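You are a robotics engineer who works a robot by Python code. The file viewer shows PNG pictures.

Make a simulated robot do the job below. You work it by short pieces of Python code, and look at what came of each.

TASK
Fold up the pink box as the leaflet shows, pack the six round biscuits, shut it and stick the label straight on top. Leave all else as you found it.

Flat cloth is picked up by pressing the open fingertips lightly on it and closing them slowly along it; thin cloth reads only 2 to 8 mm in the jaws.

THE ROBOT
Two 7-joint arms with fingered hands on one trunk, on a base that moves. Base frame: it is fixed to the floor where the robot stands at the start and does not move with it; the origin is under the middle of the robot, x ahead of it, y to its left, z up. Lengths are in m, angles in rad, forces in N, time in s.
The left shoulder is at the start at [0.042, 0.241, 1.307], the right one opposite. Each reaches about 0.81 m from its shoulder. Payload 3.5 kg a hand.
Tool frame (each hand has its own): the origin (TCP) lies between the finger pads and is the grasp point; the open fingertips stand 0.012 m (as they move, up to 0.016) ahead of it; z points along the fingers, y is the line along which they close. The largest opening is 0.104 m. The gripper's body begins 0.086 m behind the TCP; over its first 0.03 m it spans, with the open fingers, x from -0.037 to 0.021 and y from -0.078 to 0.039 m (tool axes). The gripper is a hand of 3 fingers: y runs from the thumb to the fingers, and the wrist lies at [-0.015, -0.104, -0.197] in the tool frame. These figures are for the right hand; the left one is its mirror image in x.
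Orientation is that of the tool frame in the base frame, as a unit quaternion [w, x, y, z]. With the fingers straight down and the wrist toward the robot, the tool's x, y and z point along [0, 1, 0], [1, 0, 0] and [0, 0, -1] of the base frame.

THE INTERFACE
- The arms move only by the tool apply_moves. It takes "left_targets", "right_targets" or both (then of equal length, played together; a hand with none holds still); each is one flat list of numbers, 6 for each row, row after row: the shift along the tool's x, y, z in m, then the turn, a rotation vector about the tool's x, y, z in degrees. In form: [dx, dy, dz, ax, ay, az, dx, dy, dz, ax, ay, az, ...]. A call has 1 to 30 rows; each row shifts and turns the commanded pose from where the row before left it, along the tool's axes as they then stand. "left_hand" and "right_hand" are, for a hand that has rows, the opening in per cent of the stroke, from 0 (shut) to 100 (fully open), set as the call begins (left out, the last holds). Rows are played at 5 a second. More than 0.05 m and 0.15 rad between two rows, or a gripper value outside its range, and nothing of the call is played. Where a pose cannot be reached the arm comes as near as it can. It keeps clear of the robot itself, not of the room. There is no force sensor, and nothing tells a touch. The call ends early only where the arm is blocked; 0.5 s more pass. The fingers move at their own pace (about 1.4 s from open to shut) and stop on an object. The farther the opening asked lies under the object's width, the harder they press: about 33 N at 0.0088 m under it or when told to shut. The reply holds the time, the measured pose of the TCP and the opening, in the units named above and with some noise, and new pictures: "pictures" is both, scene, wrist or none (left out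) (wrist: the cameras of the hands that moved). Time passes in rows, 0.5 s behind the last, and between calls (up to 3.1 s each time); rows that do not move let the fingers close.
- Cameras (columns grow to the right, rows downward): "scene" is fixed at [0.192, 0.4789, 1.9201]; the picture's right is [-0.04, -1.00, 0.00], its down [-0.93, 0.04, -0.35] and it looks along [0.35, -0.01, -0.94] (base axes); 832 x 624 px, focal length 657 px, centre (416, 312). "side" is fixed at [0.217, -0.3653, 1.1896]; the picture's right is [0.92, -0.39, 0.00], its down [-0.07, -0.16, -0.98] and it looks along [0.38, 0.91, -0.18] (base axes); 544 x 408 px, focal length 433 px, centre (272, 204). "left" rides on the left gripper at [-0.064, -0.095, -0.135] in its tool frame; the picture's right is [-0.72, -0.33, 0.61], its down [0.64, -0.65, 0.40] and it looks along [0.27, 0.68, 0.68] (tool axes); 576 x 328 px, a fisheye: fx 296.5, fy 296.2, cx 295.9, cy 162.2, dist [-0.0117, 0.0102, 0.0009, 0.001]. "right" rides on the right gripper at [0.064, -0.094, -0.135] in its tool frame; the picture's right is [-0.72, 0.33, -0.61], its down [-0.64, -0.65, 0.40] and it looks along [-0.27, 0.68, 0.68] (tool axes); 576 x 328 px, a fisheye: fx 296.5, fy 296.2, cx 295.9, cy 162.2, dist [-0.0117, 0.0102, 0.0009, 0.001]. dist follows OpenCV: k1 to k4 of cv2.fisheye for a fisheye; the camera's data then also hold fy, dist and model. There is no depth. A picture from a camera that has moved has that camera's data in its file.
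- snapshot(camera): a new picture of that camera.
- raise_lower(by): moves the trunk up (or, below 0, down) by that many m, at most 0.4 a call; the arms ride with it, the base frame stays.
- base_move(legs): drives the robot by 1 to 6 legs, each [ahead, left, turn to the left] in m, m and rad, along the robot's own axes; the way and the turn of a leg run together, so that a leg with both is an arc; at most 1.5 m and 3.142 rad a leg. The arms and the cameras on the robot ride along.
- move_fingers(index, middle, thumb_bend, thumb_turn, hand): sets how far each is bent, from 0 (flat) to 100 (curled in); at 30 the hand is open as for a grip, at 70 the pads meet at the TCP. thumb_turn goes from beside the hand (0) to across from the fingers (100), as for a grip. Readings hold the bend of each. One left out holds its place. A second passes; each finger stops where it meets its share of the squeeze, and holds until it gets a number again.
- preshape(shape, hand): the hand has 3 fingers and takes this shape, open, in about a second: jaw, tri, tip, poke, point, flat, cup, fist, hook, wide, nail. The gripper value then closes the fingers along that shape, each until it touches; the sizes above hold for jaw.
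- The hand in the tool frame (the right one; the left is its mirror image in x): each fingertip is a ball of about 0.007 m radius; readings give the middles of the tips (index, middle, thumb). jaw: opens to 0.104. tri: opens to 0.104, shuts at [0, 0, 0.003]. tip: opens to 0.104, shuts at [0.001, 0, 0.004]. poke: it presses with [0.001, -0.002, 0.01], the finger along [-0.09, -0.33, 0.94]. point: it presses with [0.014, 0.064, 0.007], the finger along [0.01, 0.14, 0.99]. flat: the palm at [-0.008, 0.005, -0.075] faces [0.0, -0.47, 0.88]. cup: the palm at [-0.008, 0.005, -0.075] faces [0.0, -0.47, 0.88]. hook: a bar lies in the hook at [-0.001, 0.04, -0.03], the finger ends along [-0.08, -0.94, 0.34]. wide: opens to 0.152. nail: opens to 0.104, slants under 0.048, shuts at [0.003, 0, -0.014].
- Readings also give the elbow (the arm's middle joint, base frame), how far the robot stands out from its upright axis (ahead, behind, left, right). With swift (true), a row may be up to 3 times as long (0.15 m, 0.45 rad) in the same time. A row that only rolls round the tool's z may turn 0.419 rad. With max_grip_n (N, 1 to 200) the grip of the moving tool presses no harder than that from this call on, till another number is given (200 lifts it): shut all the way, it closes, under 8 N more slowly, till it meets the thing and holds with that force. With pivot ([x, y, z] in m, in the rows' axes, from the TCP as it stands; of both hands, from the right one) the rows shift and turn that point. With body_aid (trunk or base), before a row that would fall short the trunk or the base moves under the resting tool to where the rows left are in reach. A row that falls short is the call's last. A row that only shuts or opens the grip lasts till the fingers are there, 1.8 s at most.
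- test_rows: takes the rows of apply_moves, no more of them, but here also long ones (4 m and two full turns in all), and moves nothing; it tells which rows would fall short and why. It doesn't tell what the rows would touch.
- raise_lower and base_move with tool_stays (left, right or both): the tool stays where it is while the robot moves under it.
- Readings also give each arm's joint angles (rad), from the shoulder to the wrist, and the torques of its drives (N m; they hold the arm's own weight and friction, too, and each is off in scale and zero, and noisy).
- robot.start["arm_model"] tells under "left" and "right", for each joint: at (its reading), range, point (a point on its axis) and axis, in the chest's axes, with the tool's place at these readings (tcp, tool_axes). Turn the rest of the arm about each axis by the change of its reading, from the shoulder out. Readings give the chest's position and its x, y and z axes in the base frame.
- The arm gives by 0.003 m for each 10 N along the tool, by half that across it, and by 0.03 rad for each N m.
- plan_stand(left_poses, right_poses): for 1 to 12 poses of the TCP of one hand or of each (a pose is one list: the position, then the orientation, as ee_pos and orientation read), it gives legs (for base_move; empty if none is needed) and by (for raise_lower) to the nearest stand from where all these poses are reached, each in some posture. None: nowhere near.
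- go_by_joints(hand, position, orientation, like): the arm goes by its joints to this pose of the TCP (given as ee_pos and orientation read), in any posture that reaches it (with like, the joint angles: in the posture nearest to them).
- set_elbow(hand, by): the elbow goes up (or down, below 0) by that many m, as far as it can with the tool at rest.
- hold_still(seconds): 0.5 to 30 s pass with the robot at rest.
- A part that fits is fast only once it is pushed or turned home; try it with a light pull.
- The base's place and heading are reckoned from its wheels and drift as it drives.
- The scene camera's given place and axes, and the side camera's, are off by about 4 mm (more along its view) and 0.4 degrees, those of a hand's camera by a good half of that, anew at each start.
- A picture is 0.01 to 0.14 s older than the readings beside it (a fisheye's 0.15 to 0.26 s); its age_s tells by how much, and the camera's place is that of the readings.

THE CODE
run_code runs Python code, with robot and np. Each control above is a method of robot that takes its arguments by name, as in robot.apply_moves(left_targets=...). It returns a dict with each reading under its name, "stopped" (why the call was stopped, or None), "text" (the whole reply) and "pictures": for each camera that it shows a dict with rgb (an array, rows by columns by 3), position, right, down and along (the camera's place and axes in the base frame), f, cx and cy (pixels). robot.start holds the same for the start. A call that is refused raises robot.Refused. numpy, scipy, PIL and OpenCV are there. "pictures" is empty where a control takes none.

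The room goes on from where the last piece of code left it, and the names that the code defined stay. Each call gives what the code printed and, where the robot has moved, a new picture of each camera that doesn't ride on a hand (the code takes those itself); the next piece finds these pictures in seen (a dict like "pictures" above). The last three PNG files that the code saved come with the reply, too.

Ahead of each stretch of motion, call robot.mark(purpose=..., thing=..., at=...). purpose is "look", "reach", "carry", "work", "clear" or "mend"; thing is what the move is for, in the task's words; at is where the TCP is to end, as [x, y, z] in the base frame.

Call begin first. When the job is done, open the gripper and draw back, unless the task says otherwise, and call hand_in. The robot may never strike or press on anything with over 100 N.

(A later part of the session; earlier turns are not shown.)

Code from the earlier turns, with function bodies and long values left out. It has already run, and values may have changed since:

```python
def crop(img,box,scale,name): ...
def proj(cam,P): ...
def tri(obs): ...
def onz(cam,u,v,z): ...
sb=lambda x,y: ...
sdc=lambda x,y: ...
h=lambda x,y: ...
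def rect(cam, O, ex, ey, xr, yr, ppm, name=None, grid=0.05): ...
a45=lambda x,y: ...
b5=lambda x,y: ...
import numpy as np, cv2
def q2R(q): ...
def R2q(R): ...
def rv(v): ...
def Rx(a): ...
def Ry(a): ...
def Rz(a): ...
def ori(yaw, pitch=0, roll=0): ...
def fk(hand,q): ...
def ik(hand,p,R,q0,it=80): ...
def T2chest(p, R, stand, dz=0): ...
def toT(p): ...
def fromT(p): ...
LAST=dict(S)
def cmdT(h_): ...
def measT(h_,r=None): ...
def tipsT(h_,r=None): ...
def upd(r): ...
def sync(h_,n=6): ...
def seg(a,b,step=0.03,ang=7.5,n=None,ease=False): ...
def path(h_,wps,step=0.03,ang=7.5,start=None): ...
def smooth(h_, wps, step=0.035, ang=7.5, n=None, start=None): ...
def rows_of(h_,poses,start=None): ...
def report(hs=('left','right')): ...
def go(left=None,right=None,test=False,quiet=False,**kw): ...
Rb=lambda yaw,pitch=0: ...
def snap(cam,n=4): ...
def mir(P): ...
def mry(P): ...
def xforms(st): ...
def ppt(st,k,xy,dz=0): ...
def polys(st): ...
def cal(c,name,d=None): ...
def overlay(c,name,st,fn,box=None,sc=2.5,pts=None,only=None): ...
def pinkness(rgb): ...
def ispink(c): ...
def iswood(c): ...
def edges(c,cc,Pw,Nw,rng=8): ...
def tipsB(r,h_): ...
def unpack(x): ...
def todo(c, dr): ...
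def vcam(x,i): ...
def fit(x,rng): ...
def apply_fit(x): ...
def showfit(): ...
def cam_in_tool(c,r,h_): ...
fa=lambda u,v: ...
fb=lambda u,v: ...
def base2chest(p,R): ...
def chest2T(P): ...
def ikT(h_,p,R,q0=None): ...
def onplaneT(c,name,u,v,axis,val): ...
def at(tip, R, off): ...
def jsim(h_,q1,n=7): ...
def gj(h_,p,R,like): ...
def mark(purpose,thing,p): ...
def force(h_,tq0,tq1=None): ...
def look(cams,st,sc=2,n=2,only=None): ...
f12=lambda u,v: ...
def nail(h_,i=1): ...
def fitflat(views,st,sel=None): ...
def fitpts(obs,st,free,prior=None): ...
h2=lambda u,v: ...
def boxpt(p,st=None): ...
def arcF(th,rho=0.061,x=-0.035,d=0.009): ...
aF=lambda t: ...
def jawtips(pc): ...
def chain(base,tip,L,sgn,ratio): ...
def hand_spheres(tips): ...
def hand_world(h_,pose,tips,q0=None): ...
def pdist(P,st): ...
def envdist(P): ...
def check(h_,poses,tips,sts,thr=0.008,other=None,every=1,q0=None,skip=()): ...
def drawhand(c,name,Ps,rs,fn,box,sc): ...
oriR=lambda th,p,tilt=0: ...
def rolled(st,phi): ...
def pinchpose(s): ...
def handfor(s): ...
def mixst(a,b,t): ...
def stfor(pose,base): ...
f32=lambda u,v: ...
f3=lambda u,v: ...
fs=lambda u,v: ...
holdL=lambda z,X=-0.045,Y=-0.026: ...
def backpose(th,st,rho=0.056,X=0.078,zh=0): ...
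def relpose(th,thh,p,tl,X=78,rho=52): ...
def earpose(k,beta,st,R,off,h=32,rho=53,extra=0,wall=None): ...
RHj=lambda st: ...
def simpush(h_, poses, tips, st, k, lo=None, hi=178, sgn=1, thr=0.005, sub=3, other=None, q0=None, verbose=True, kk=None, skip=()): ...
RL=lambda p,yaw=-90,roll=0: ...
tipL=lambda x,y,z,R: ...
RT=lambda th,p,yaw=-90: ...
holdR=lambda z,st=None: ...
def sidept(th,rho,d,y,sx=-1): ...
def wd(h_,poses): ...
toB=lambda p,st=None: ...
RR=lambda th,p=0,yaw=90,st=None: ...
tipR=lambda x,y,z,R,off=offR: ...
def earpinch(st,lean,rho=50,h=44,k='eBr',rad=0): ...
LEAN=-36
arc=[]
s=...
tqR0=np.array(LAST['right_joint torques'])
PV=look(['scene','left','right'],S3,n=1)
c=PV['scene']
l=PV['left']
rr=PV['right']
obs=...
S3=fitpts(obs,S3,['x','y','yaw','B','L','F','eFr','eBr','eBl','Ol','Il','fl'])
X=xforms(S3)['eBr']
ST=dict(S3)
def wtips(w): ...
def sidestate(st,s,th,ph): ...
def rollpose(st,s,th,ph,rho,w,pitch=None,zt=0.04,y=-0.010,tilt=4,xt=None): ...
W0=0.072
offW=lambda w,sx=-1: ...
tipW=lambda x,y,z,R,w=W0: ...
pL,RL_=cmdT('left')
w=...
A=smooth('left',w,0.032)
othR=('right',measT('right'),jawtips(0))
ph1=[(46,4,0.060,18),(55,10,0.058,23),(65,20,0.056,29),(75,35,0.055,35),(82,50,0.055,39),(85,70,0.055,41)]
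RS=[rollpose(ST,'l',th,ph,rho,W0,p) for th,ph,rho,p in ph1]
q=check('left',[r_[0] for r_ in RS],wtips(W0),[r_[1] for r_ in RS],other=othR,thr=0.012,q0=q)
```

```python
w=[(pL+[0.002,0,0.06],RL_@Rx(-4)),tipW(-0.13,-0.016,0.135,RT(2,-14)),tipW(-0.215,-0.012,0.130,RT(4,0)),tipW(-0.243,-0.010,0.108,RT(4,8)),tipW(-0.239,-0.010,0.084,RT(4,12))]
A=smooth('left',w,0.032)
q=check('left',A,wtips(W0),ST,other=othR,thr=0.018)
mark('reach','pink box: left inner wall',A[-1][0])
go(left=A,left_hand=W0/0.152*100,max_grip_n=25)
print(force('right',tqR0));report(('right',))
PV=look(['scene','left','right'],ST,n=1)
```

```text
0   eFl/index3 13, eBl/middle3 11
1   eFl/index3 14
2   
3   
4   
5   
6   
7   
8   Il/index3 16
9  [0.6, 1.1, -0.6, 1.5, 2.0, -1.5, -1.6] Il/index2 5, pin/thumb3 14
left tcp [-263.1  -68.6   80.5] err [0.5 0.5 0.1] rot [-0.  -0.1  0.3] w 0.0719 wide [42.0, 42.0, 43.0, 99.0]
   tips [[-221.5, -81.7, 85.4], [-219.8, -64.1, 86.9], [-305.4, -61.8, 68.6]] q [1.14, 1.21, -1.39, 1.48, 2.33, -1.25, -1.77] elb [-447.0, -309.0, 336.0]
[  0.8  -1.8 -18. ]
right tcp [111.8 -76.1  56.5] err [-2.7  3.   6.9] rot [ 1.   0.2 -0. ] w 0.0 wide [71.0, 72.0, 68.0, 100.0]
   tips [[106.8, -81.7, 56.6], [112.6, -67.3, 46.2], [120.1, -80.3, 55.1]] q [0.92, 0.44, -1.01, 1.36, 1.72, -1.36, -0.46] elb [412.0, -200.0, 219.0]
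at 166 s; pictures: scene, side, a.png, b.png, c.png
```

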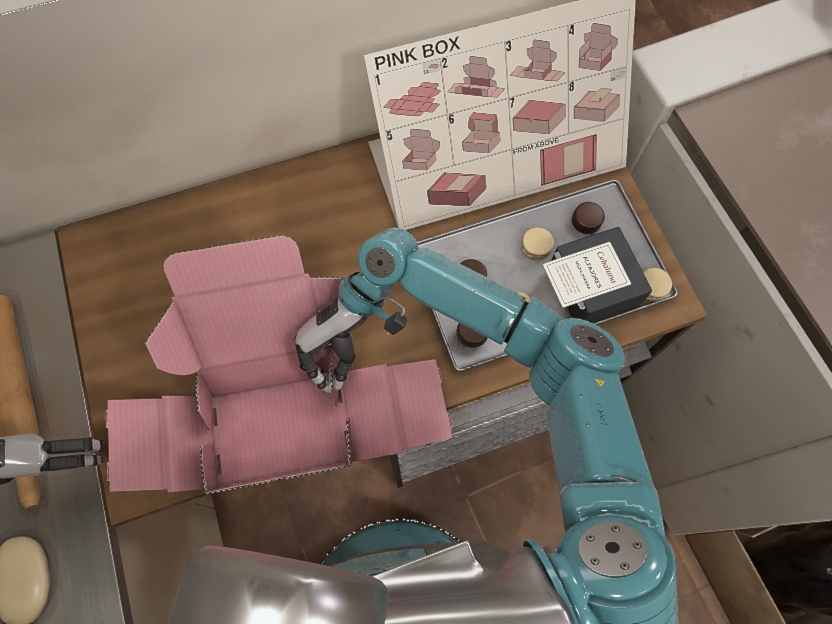

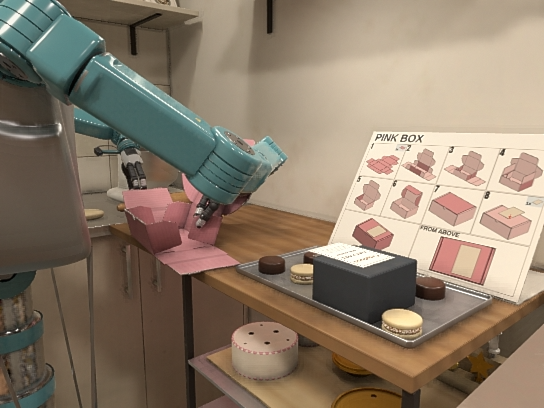

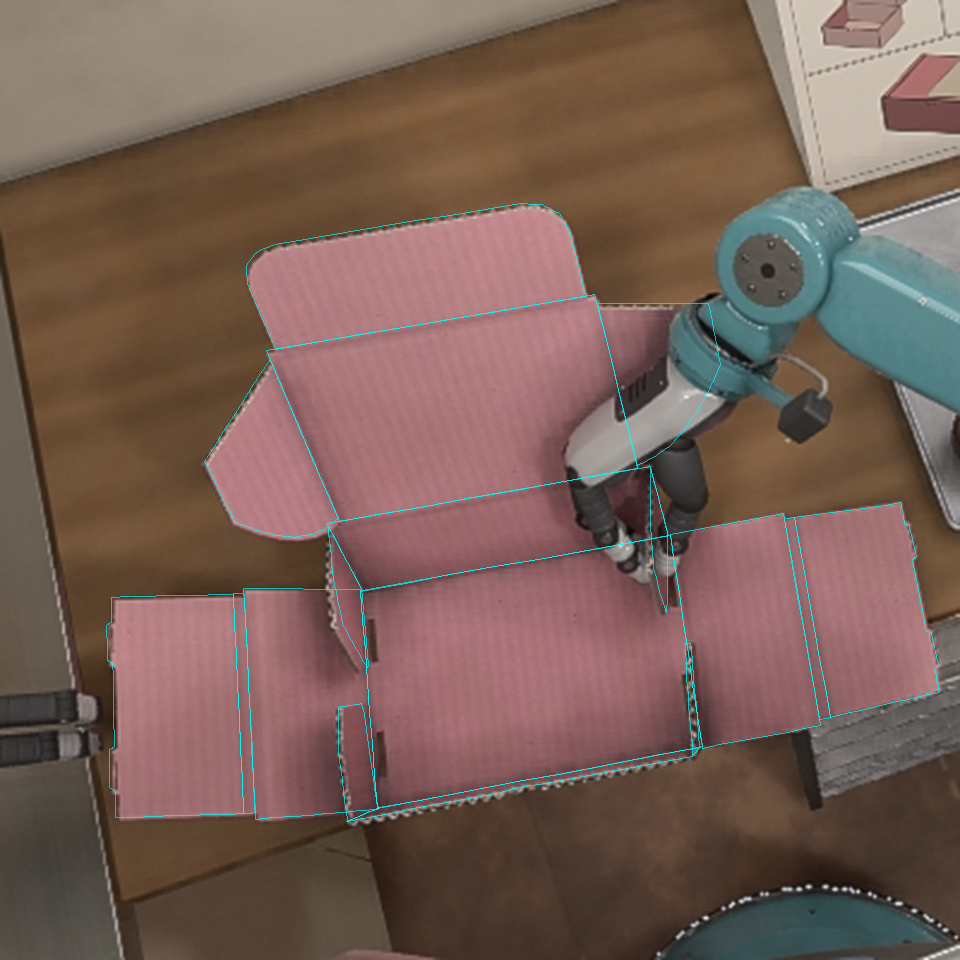

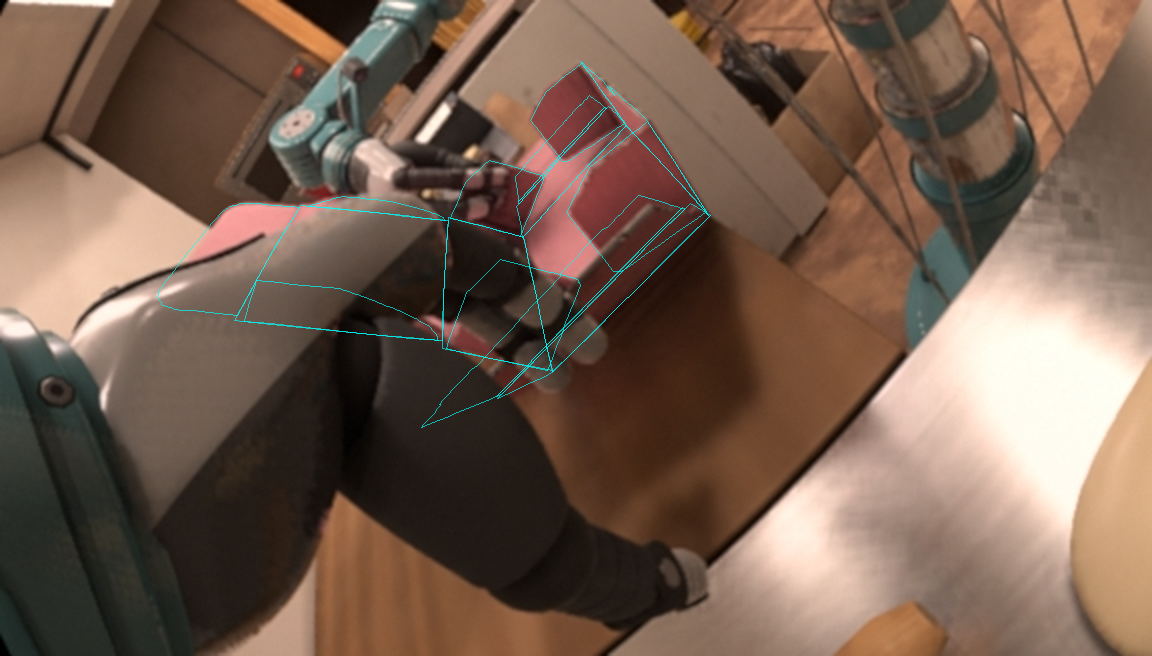

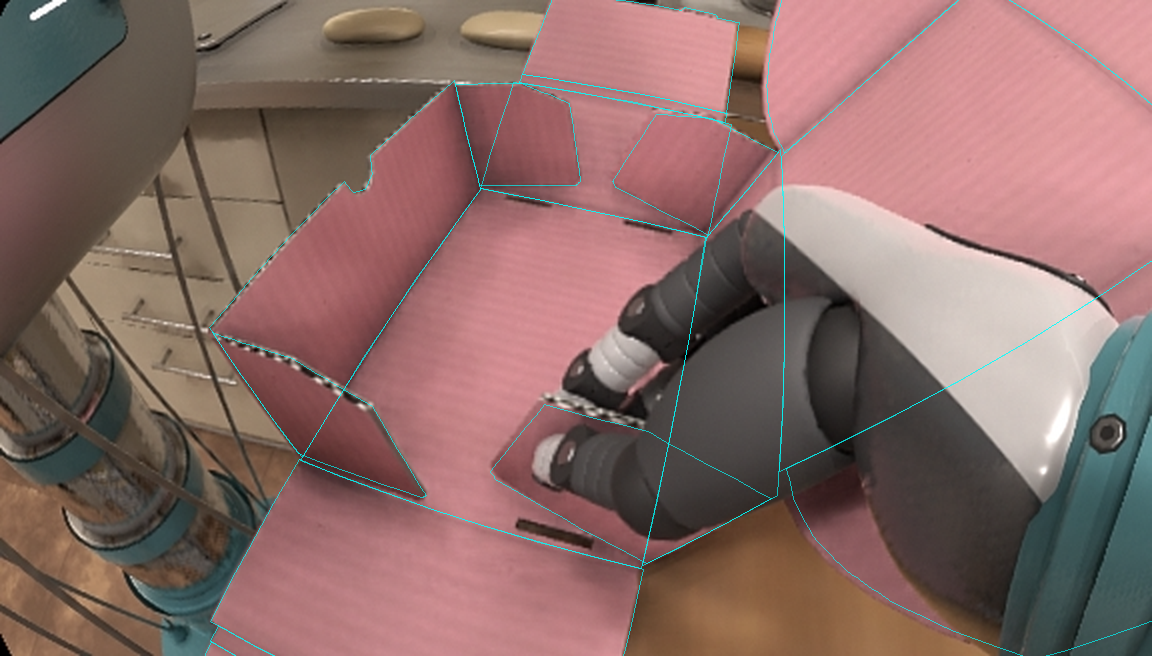

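```python
ph1=[(46,4,0.062,17),(55,10,0.059,23),(65,20,0.056,29),(75,35,0.055,35),(82,52,0.055,39)]
RS=[rollpose(ST,'l',th,ph,rho,W0,p) for th,ph,rho,p in ph1]
B1=smooth('left',[r_[0] for r_ in RS],0.016)
go(left=B1+[rollpose(ST,'l',85,70,0.055,W0,41)[0]],test=True)
mark('work','pink box: fold the left side wall up and roll its inner wall over',B1[-1][0])
go(left=B1)
print(force('right',tqR0));report(('right',))
S2=RS[-1][1]
PV=look(['scene','left','right'],S2,n=1)
```

```text
every row is in reach
left fingertips at the last pose, as now bent (base frame): [[0.366, 0.741, 1.024], [0.383, 0.744, 1.026], [0.367, 0.808, 0.969]]
left tcp [-101.5  -93.1  103.3] err [-3.2  0.5 -0.8] rot [-0.1 -0.1  0.1] w 0.072 wide [42.0, 42.0, 43.0, 99.0]
   tips [[-67.1, -106.6, 127.1], [-65.4, -88.9, 128.1], [-133.6, -86.5, 73.4]] q [0.89, 1.03, -1.22, 1.61, 2.63, -1.1, -1.84] elb [-423.0, -289.0, 279.0]
[  0.8  -1.7 -17.6]
right tcp [111.7 -76.4  56.3] err [-2.7  2.7  6.7] rot [ 0.9 -0.   0. ] w 0.0 wide [71.0, 72.0, 68.0, 100.0]
   tips [[107.3, -81.5, 56.4], [111.6, -67.9, 46.6], [120.1, -80.6, 54.9]] q [0.91, 0.44, -1.01, 1.36, 1.72, -1.36, -0.47] elb [410.0, -200.0, 221.0]
at 168 s; pictures: scene, side, a.png, b.png, c.png
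```

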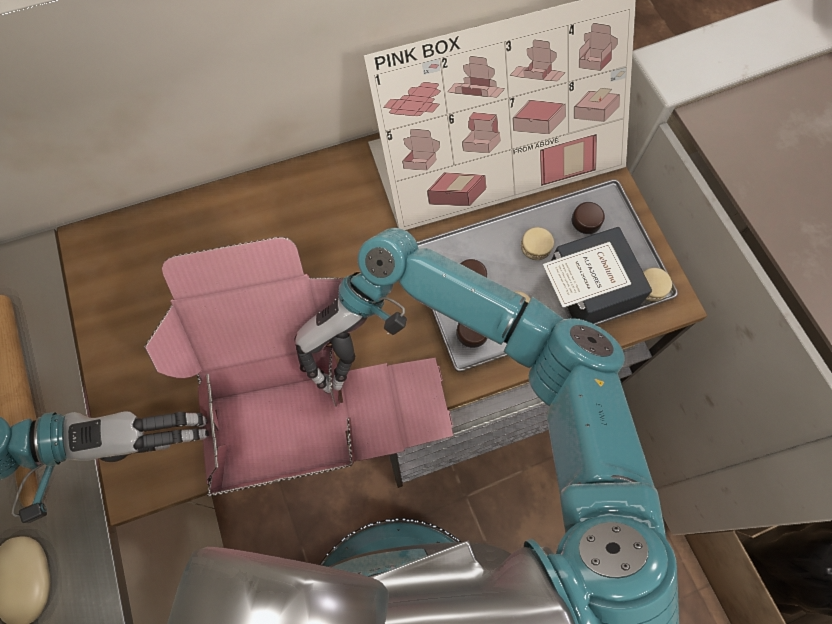

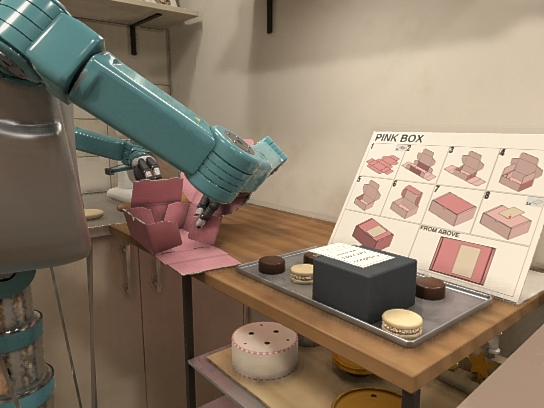

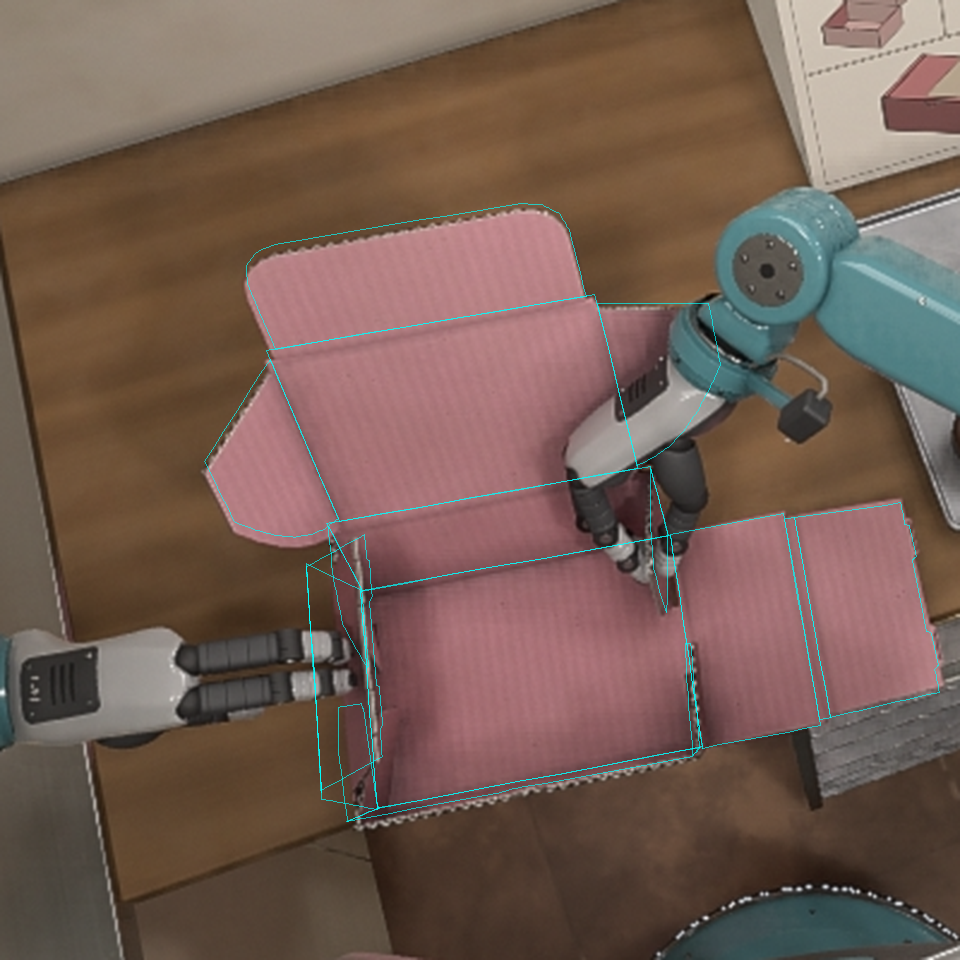

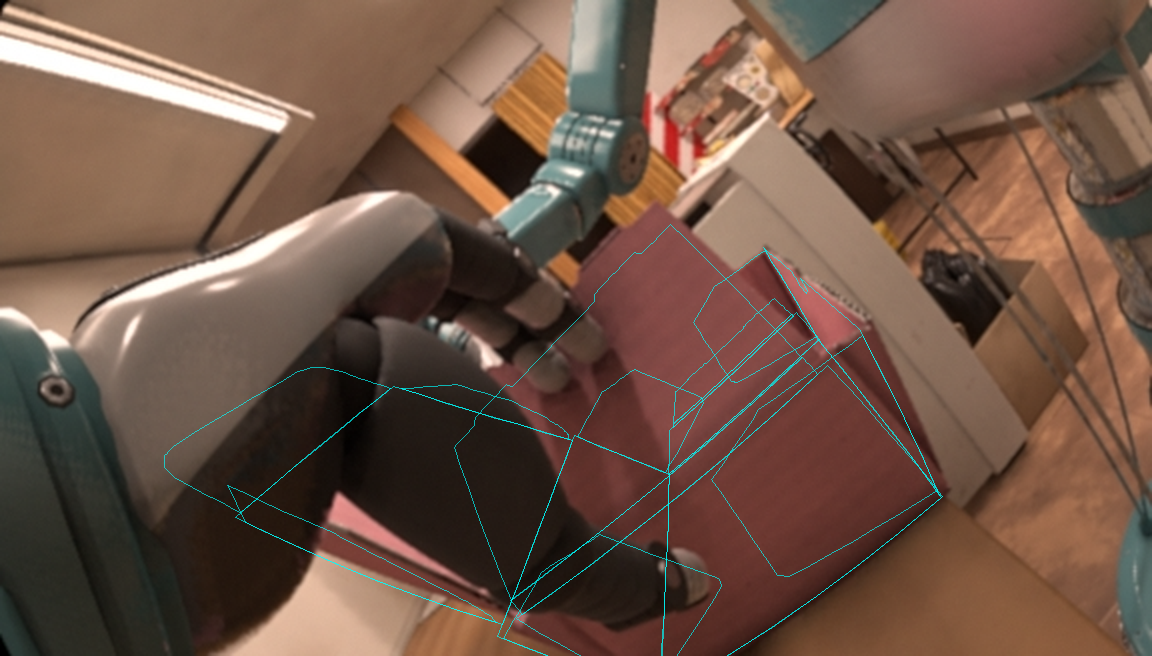

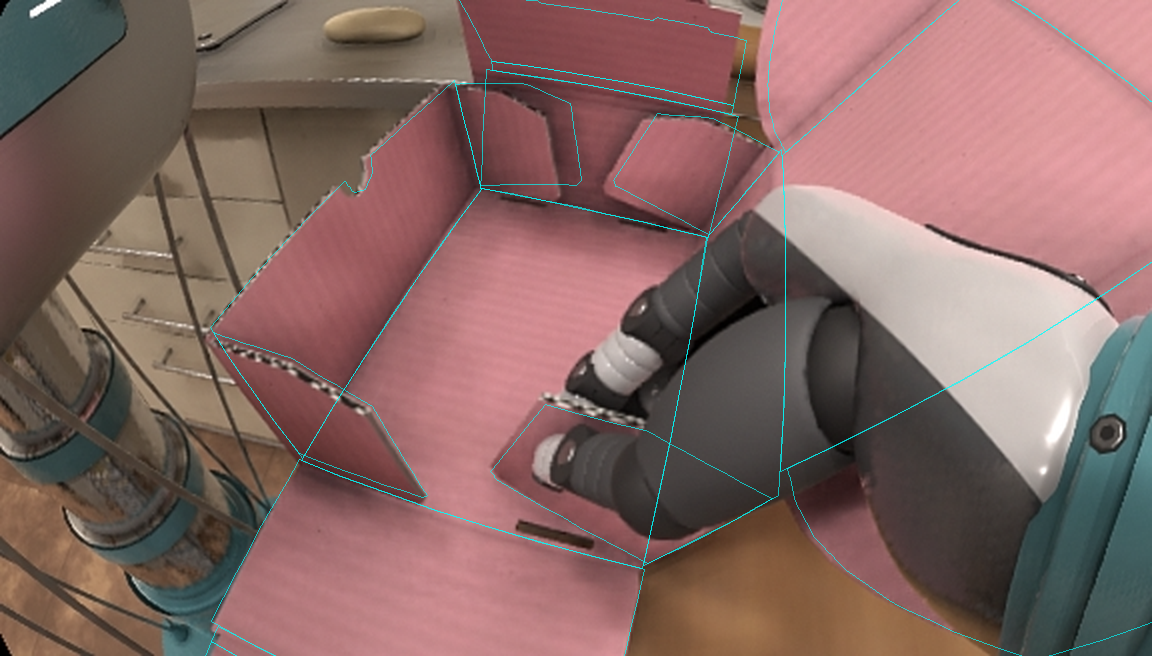

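```python
c=PV['scene'];l=PV['left'];rr=PV['right']
obs=[(c,'scene','Ir',(255.6,-63.8),fs(942,688)),(c,'scene','Ir',(255.6,63.8),fs(902,499)),(c,'scene','L',(93,279),fs(597,301)),(c,'scene','L',(-93,279),fs(268,359)),(c,'scene','F',(100.7,-142.7),fs(699,755)),(c,'scene','F',(-100.7,-142.7),fs(356,828)),
(c,'scene','Il',(-255.6,-63.8),fs(378,760)),(c,'scene','Il',(-255.6,63.8),fs(355,537)),
(l,'left','F',(-100.7,-142.7),h2(869,323)),(l,'left','Ol',(-177.7,-70.8),h2(824,347)),(l,'left','Il',(-255.6,-63.8),h2(657,203)),(l,'left','Ol',(-102,-70.8),h2(950,490)),(rr,'right','Il',(-255.6,63.8),h2(742,14)),(rr,'right','eBl',(-165.7,124.7),h2(645,120)),(rr,'right','B',(-100.7,143),h2(768,150)),(rr,'right','eFl',(-165.7,-124.7),h2(547,115))]
S2.update(Ol=92,Rl=15,Il=15,eFl=105)
S3=fitpts(obs,S2,['x','y','yaw','B','L','F','eFl','eBl','Ol','Il'])
for i,k in enumerate(['scene','left','right']): overlay(PV[k],k,S3,'abc'[i]+'.png',box={'scene':(60,150,460,550)}.get(k),sc={'scene':2.4}.get(k,2))
X=xforms(S3)['Il'];print('tips in inner coords',(((tipsT('left')-X[1])@X[0])*1000+[184.5,0,0]).round(1))
print([toB(t,S3).round(4) for t in tipsT('left')])
```

```text
{'x': 18.0, 'y': -102.6, 'yaw': -8.2, 'B': 71.2, 'L': -10.4, 'F': 77.0, 'eFl': 105.5, 'eBl': 100.4, 'Ol': 87.7, 'Il': 20.3} res [ 0.4  0.6 -0.1  0.8 -0.7 -0.4 -0.8  0.3 -0.4  1.3 -1.6 -0.  -0.9 -0.1  0.3 -0.8 -1.3 -2.2  0.7 -0.4 -0.2 -1.  -1.7 -1.7  1.6  1.5 -0.3 -0.   1.8 -2.4  0.4
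  0.6]
tips in inner coords [[-48.4 -16.1  -7.8]
 [-48.8   1.6  -9. ]
 [ 34.   -5.6 -36.1]]
[array([-0.0837, -0.0161,  0.1271]), array([-0.0845,  0.0016,  0.1281]), array([-0.1524, -0.0056,  0.0734])]
at 168 s; pictures: a.png, b.png, c.png
```

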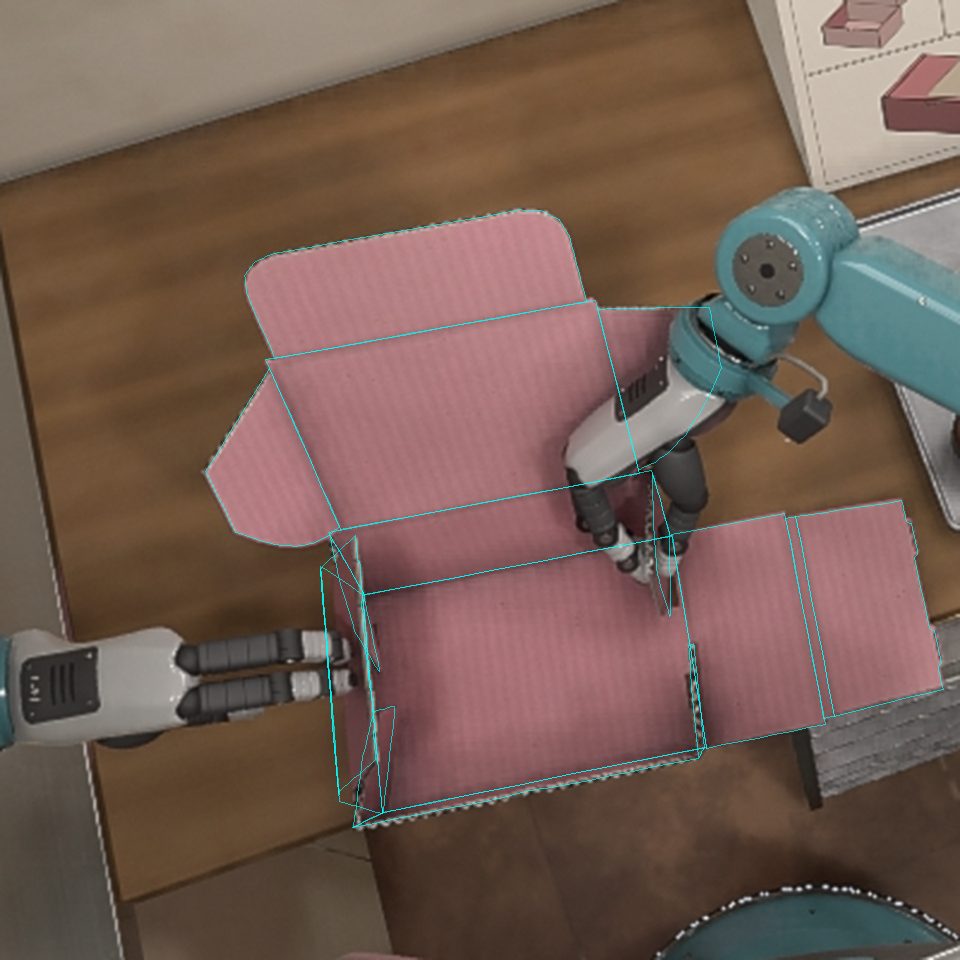

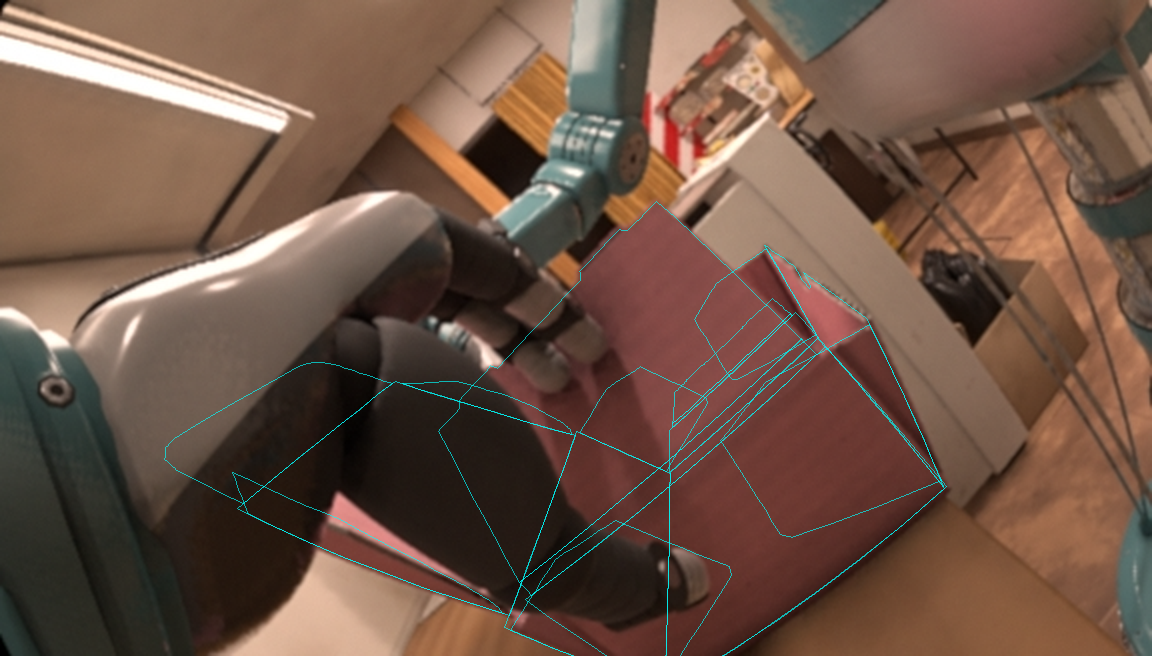

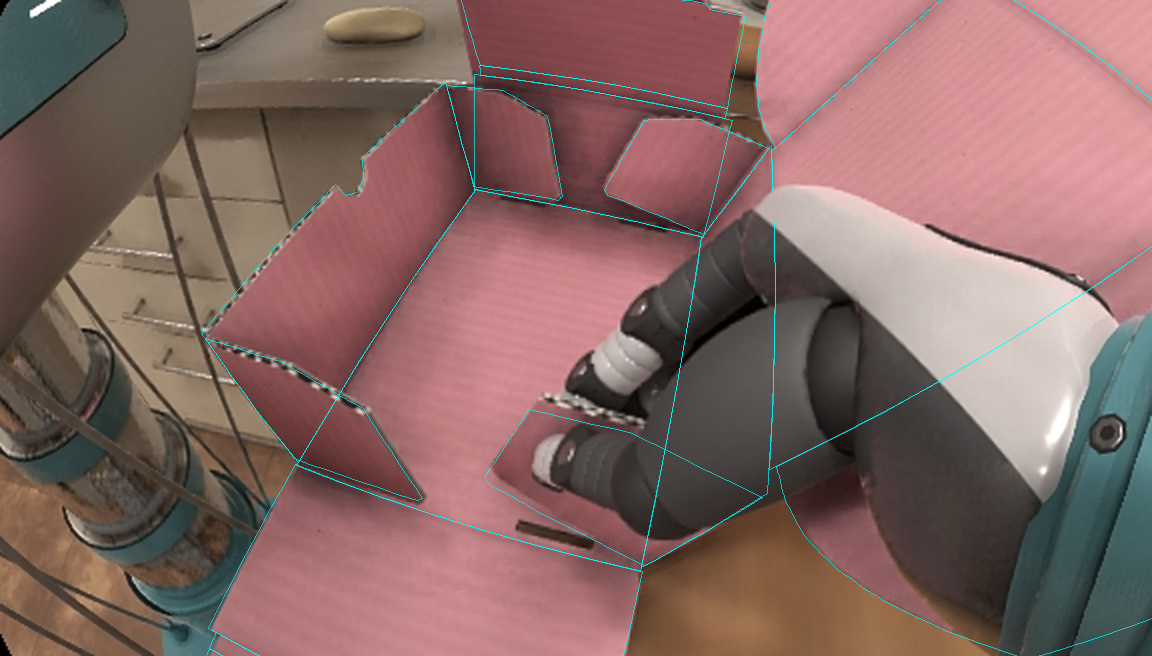

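```python
ST=dict(S3);RB=Rz(ST['yaw'])
W1=0.060
RS=[rollpose(ST,'l',th,ph,rho,W1,p,y=-0.008) for th,ph,rho,p in [(86,50,0.049,39),(86,68,0.049,39),(86,85,0.049,37),(86,102,0.049,32)]]
for r_ in RS: print(r_[3].round(3),toB(r_[0][0]+r_[0][1]@wtips(W1)[2]).round(3))
C1=smooth('left',[r_[0] for r_ in RS],0.010)
pR,R0=cmdT('right');hp=boxpt([0.1,0.07,0]);ax=RB[:,0]
def rotabout(pose,pt,ax,deg):
    Q=rv(np.radians(deg)*np.array(ax));return (pt+Q@(pose[0]-pt),Q@pose[1])
n=len(C1);Rr=[rotabout((pR,R0),hp,ax,11*min(1,(i+1)/(n-1))) for i in range(n)]
S4=dict(RS[-1][1]);S4.update(B=83,L=-9)
check('left',[C1[-1]],wtips(W1),S4,other=('right',Rr[-1],jawtips(0)),thr=0.02)
check('right',[Rr[-1]],jawtips(0),S4,thr=0.02)
mark('work','pink box: roll the left inner wall down',C1[-1][0])
go(left=C1,right=Rr,left_hand=W1/0.152*100)
print(force('right',tqR0))
PV=look(['scene','left','right'],S4,n=1)
```

```text
[-0.075 -0.008  0.122] [-0.133 -0.007  0.076]
[-0.063 -0.008  0.11 ] [-0.122 -0.007  0.065]
[-0.056 -0.008  0.096] [-0.116 -0.007  0.053]
[-0.053 -0.008  0.081] [-0.116 -0.008  0.043]
0  [0.4, 0.8, -0.6, 1.7, 2.0, -1.2, -1.5] Ol/thumb3 3, Il/index3 -0
0  [0.9, 0.5, -1.1, 1.6, 1.6, -1.2, -0.4] B/middle1 6, L/palm -7, eBr/thumb3 -4, fr/flange -14
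left tcp [-71.4 -98.7  68.2] err [-2.3  0.9  1.5] rot [-0.  -0.1  0.1] w 0.0613 wide [46.0, 47.0, 47.0, 100.0]
   tips [[-38.4, -109.9, 84.5], [-36.2, -94.1, 85.3], [-102.2, -92.9, 46.2]] q [0.89, 0.98, -1.28, 1.68, 2.46, -0.93, -1.74] elb [-412.0, -280.0, 270.0]
right tcp [110.6 -86.8  48.6] err [-2.6  1.1  6.2] rot [0.8 0.2 0.3] w 0.0 wide [71.0, 72.0, 68.0, 100.0]
   tips [[106.1, -91.8, 47.7], [110.6, -76.6, 40.7], [119.0, -90.7, 46.6]] q [0.86, 0.52, -1.03, 1.59, 1.57, -1.23, -0.41] elb [437.0, -217.0, 215.0]
[ -0.2   0.2 -20. ]
at 170 s; pictures: scene, side, a.png, b.png, c.png
```

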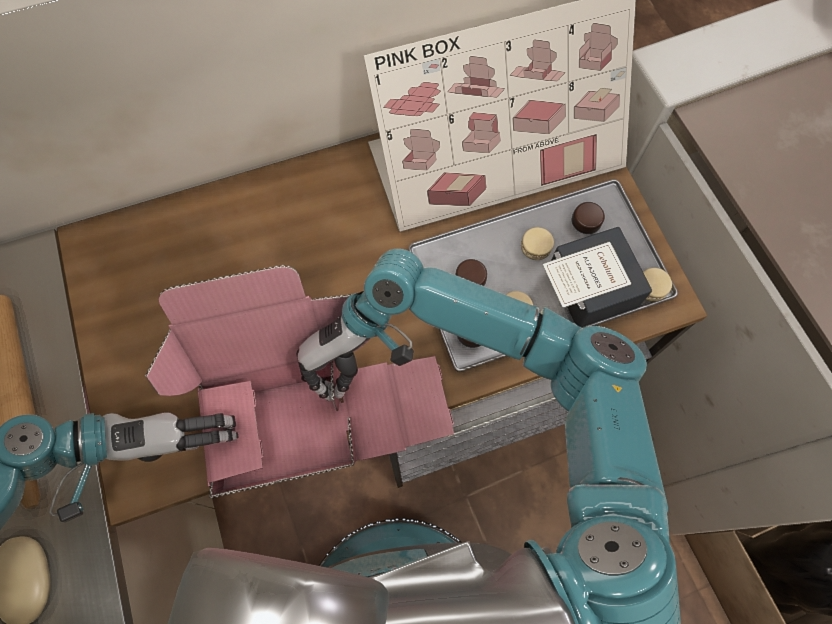

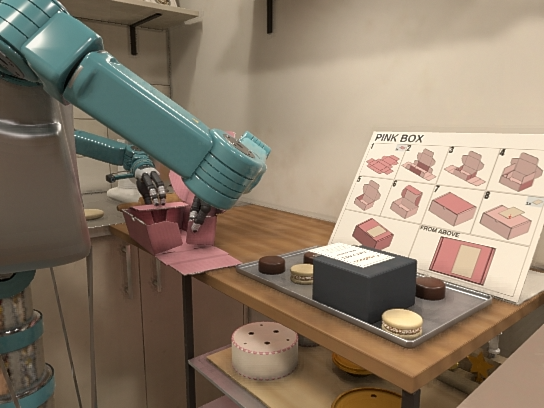

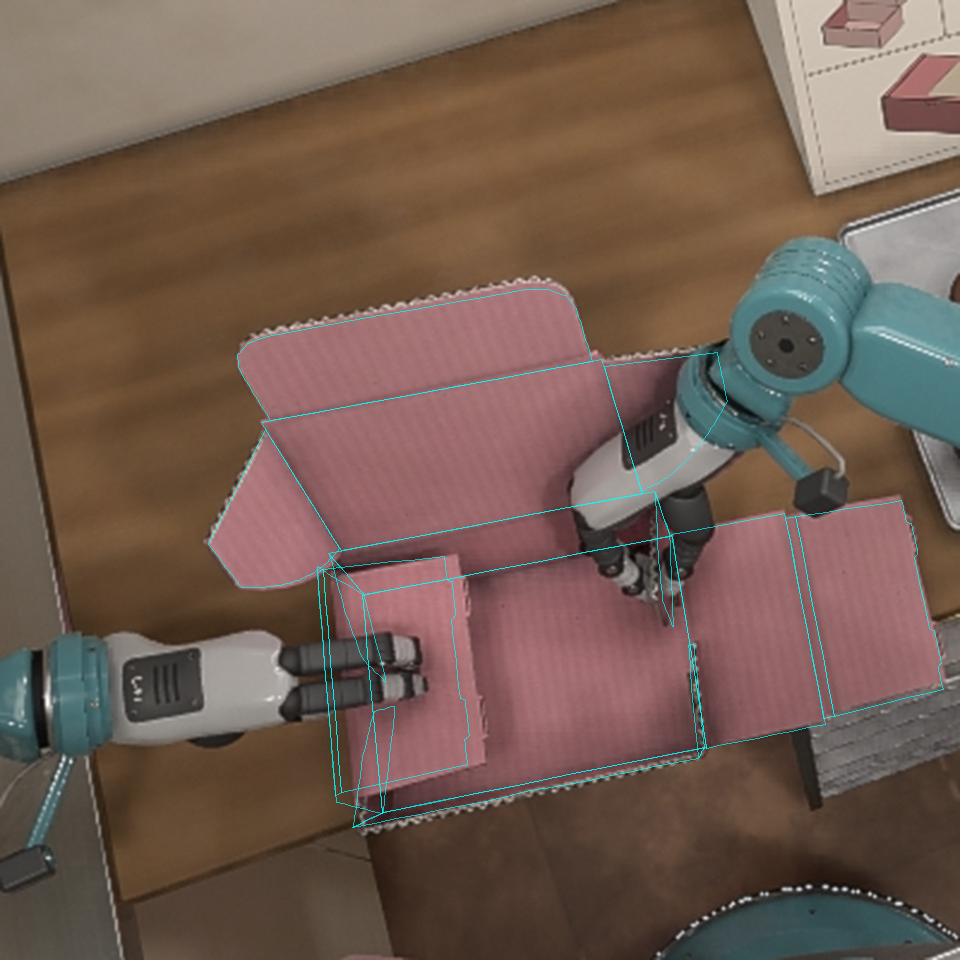

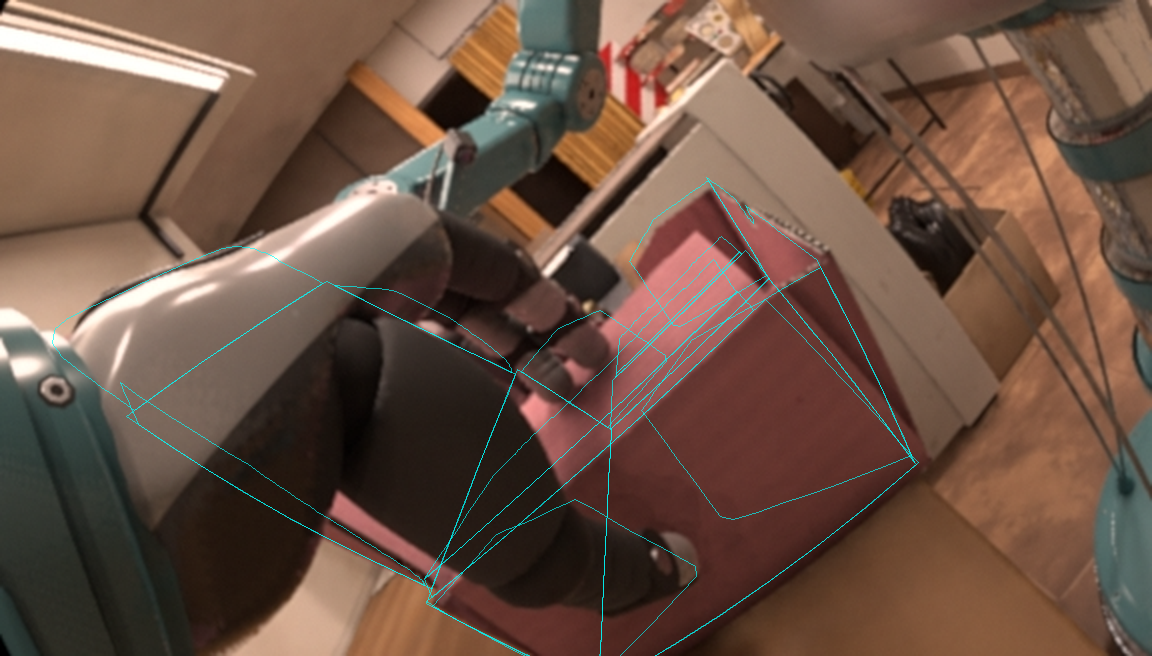

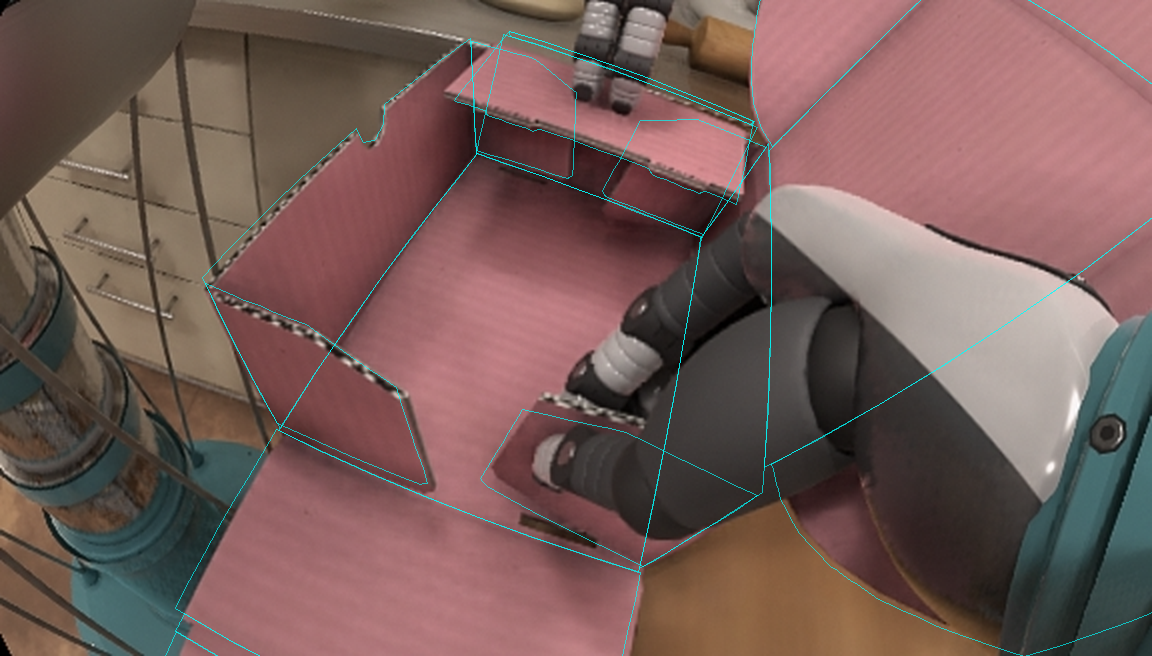

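```python
c=PV['scene'];l=PV['left'];rr=PV['right']
obs=[(c,'scene','Ir',(255.6,-63.8),fs(944,686)),(c,'scene','Ir',(255.6,63.8),fs(902,495)),(c,'scene','L',(93,279),fs(598,352)),(c,'scene','L',(-93,279),fs(262,421)),(c,'scene','F',(100.7,-142.7),fs(702,755)),(c,'scene','F',(-100.7,-142.7),fs(362,831)),
(c,'scene','Il',(-255.6,-63.8),fs(485,763)),(c,'scene','Il',(-255.6,63.8),fs(458,555)),(c,'scene','Il',(-184.5,-66.8),fs(357,792)),
(l,'left','F',(-100.7,-142.7),h2(828,254)),(l,'left','Ol',(-177.7,-70.8),h2(783,288)),(l,'left','Il',(-255.6,-63.8),h2(700,231)),(l,'left','Ol',(-102,-70.8),h2(925,465)),(rr,'right','Il',(-255.6,63.8),h2(741,197)),(rr,'right','Il',(-255.6,-63.8),h2(445,95)),(rr,'right','B',(-100.7,143),h2(766,146)),(rr,'right','eBl',(-165.7,73),h2(606,216)),(rr,'right','F',(-100.7,-142.7),h2(467,41))]
S5=fitpts(obs,S4,['x','y','yaw','B','L','F','eBl','Ol','Rl','Il'])
for i,k in enumerate(['scene','left','right']): overlay(PV[k],k,S5,'abc'[i]+'.png',box={'scene':(60,150,460,550)}.get(k),sc={'scene':2.4}.get(k,2))
X=xforms(S5)['Il'];print('tips in inner coords',(((tipsT('left')-X[1])@X[0])*1000+[184.5,0,0]).round(1))
print([toB(t,S5).round(4) for t in tipsT('left')])
crop(rr['rgb'],(200,0,400,140),6,'c.png')
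```

```text
{'x': 17.4, 'y': -104.2, 'yaw': -7.5, 'B': 80.3, 'L': -7.2, 'F': 77.0, 'eBl': 120.7, 'Ol': 90.1, 'Rl': 83.8, 'Il': 4.9} res [-0.4  0.4 -1.   1.7 -0.2  0.6 -1.6 -0.6 -1.1  1.5 -3.4  0.8 -2.5  0.3 -2.2 -0.4  0.1  1.4 -2.1 -1.5 -7.5 -2.4 -0.1  2.9 -0.1 -4.8 -0.7 -0.  -0.3 -1.9  1.6
 -1.1 -1.4  0.5 -0.8 -2. ]
tips in inner coords [[-40.7 -13.   -7.2]
 [-40.8   3.   -8. ]
 [ 25.5  -4.4  29.7]]
[array([-0.0546, -0.013 ,  0.0845]), array([-0.0545,  0.003 ,  0.0853]), array([-0.12  , -0.0044,  0.0462])]
at 170 s; pictures: a.png, b.png, c.png
```

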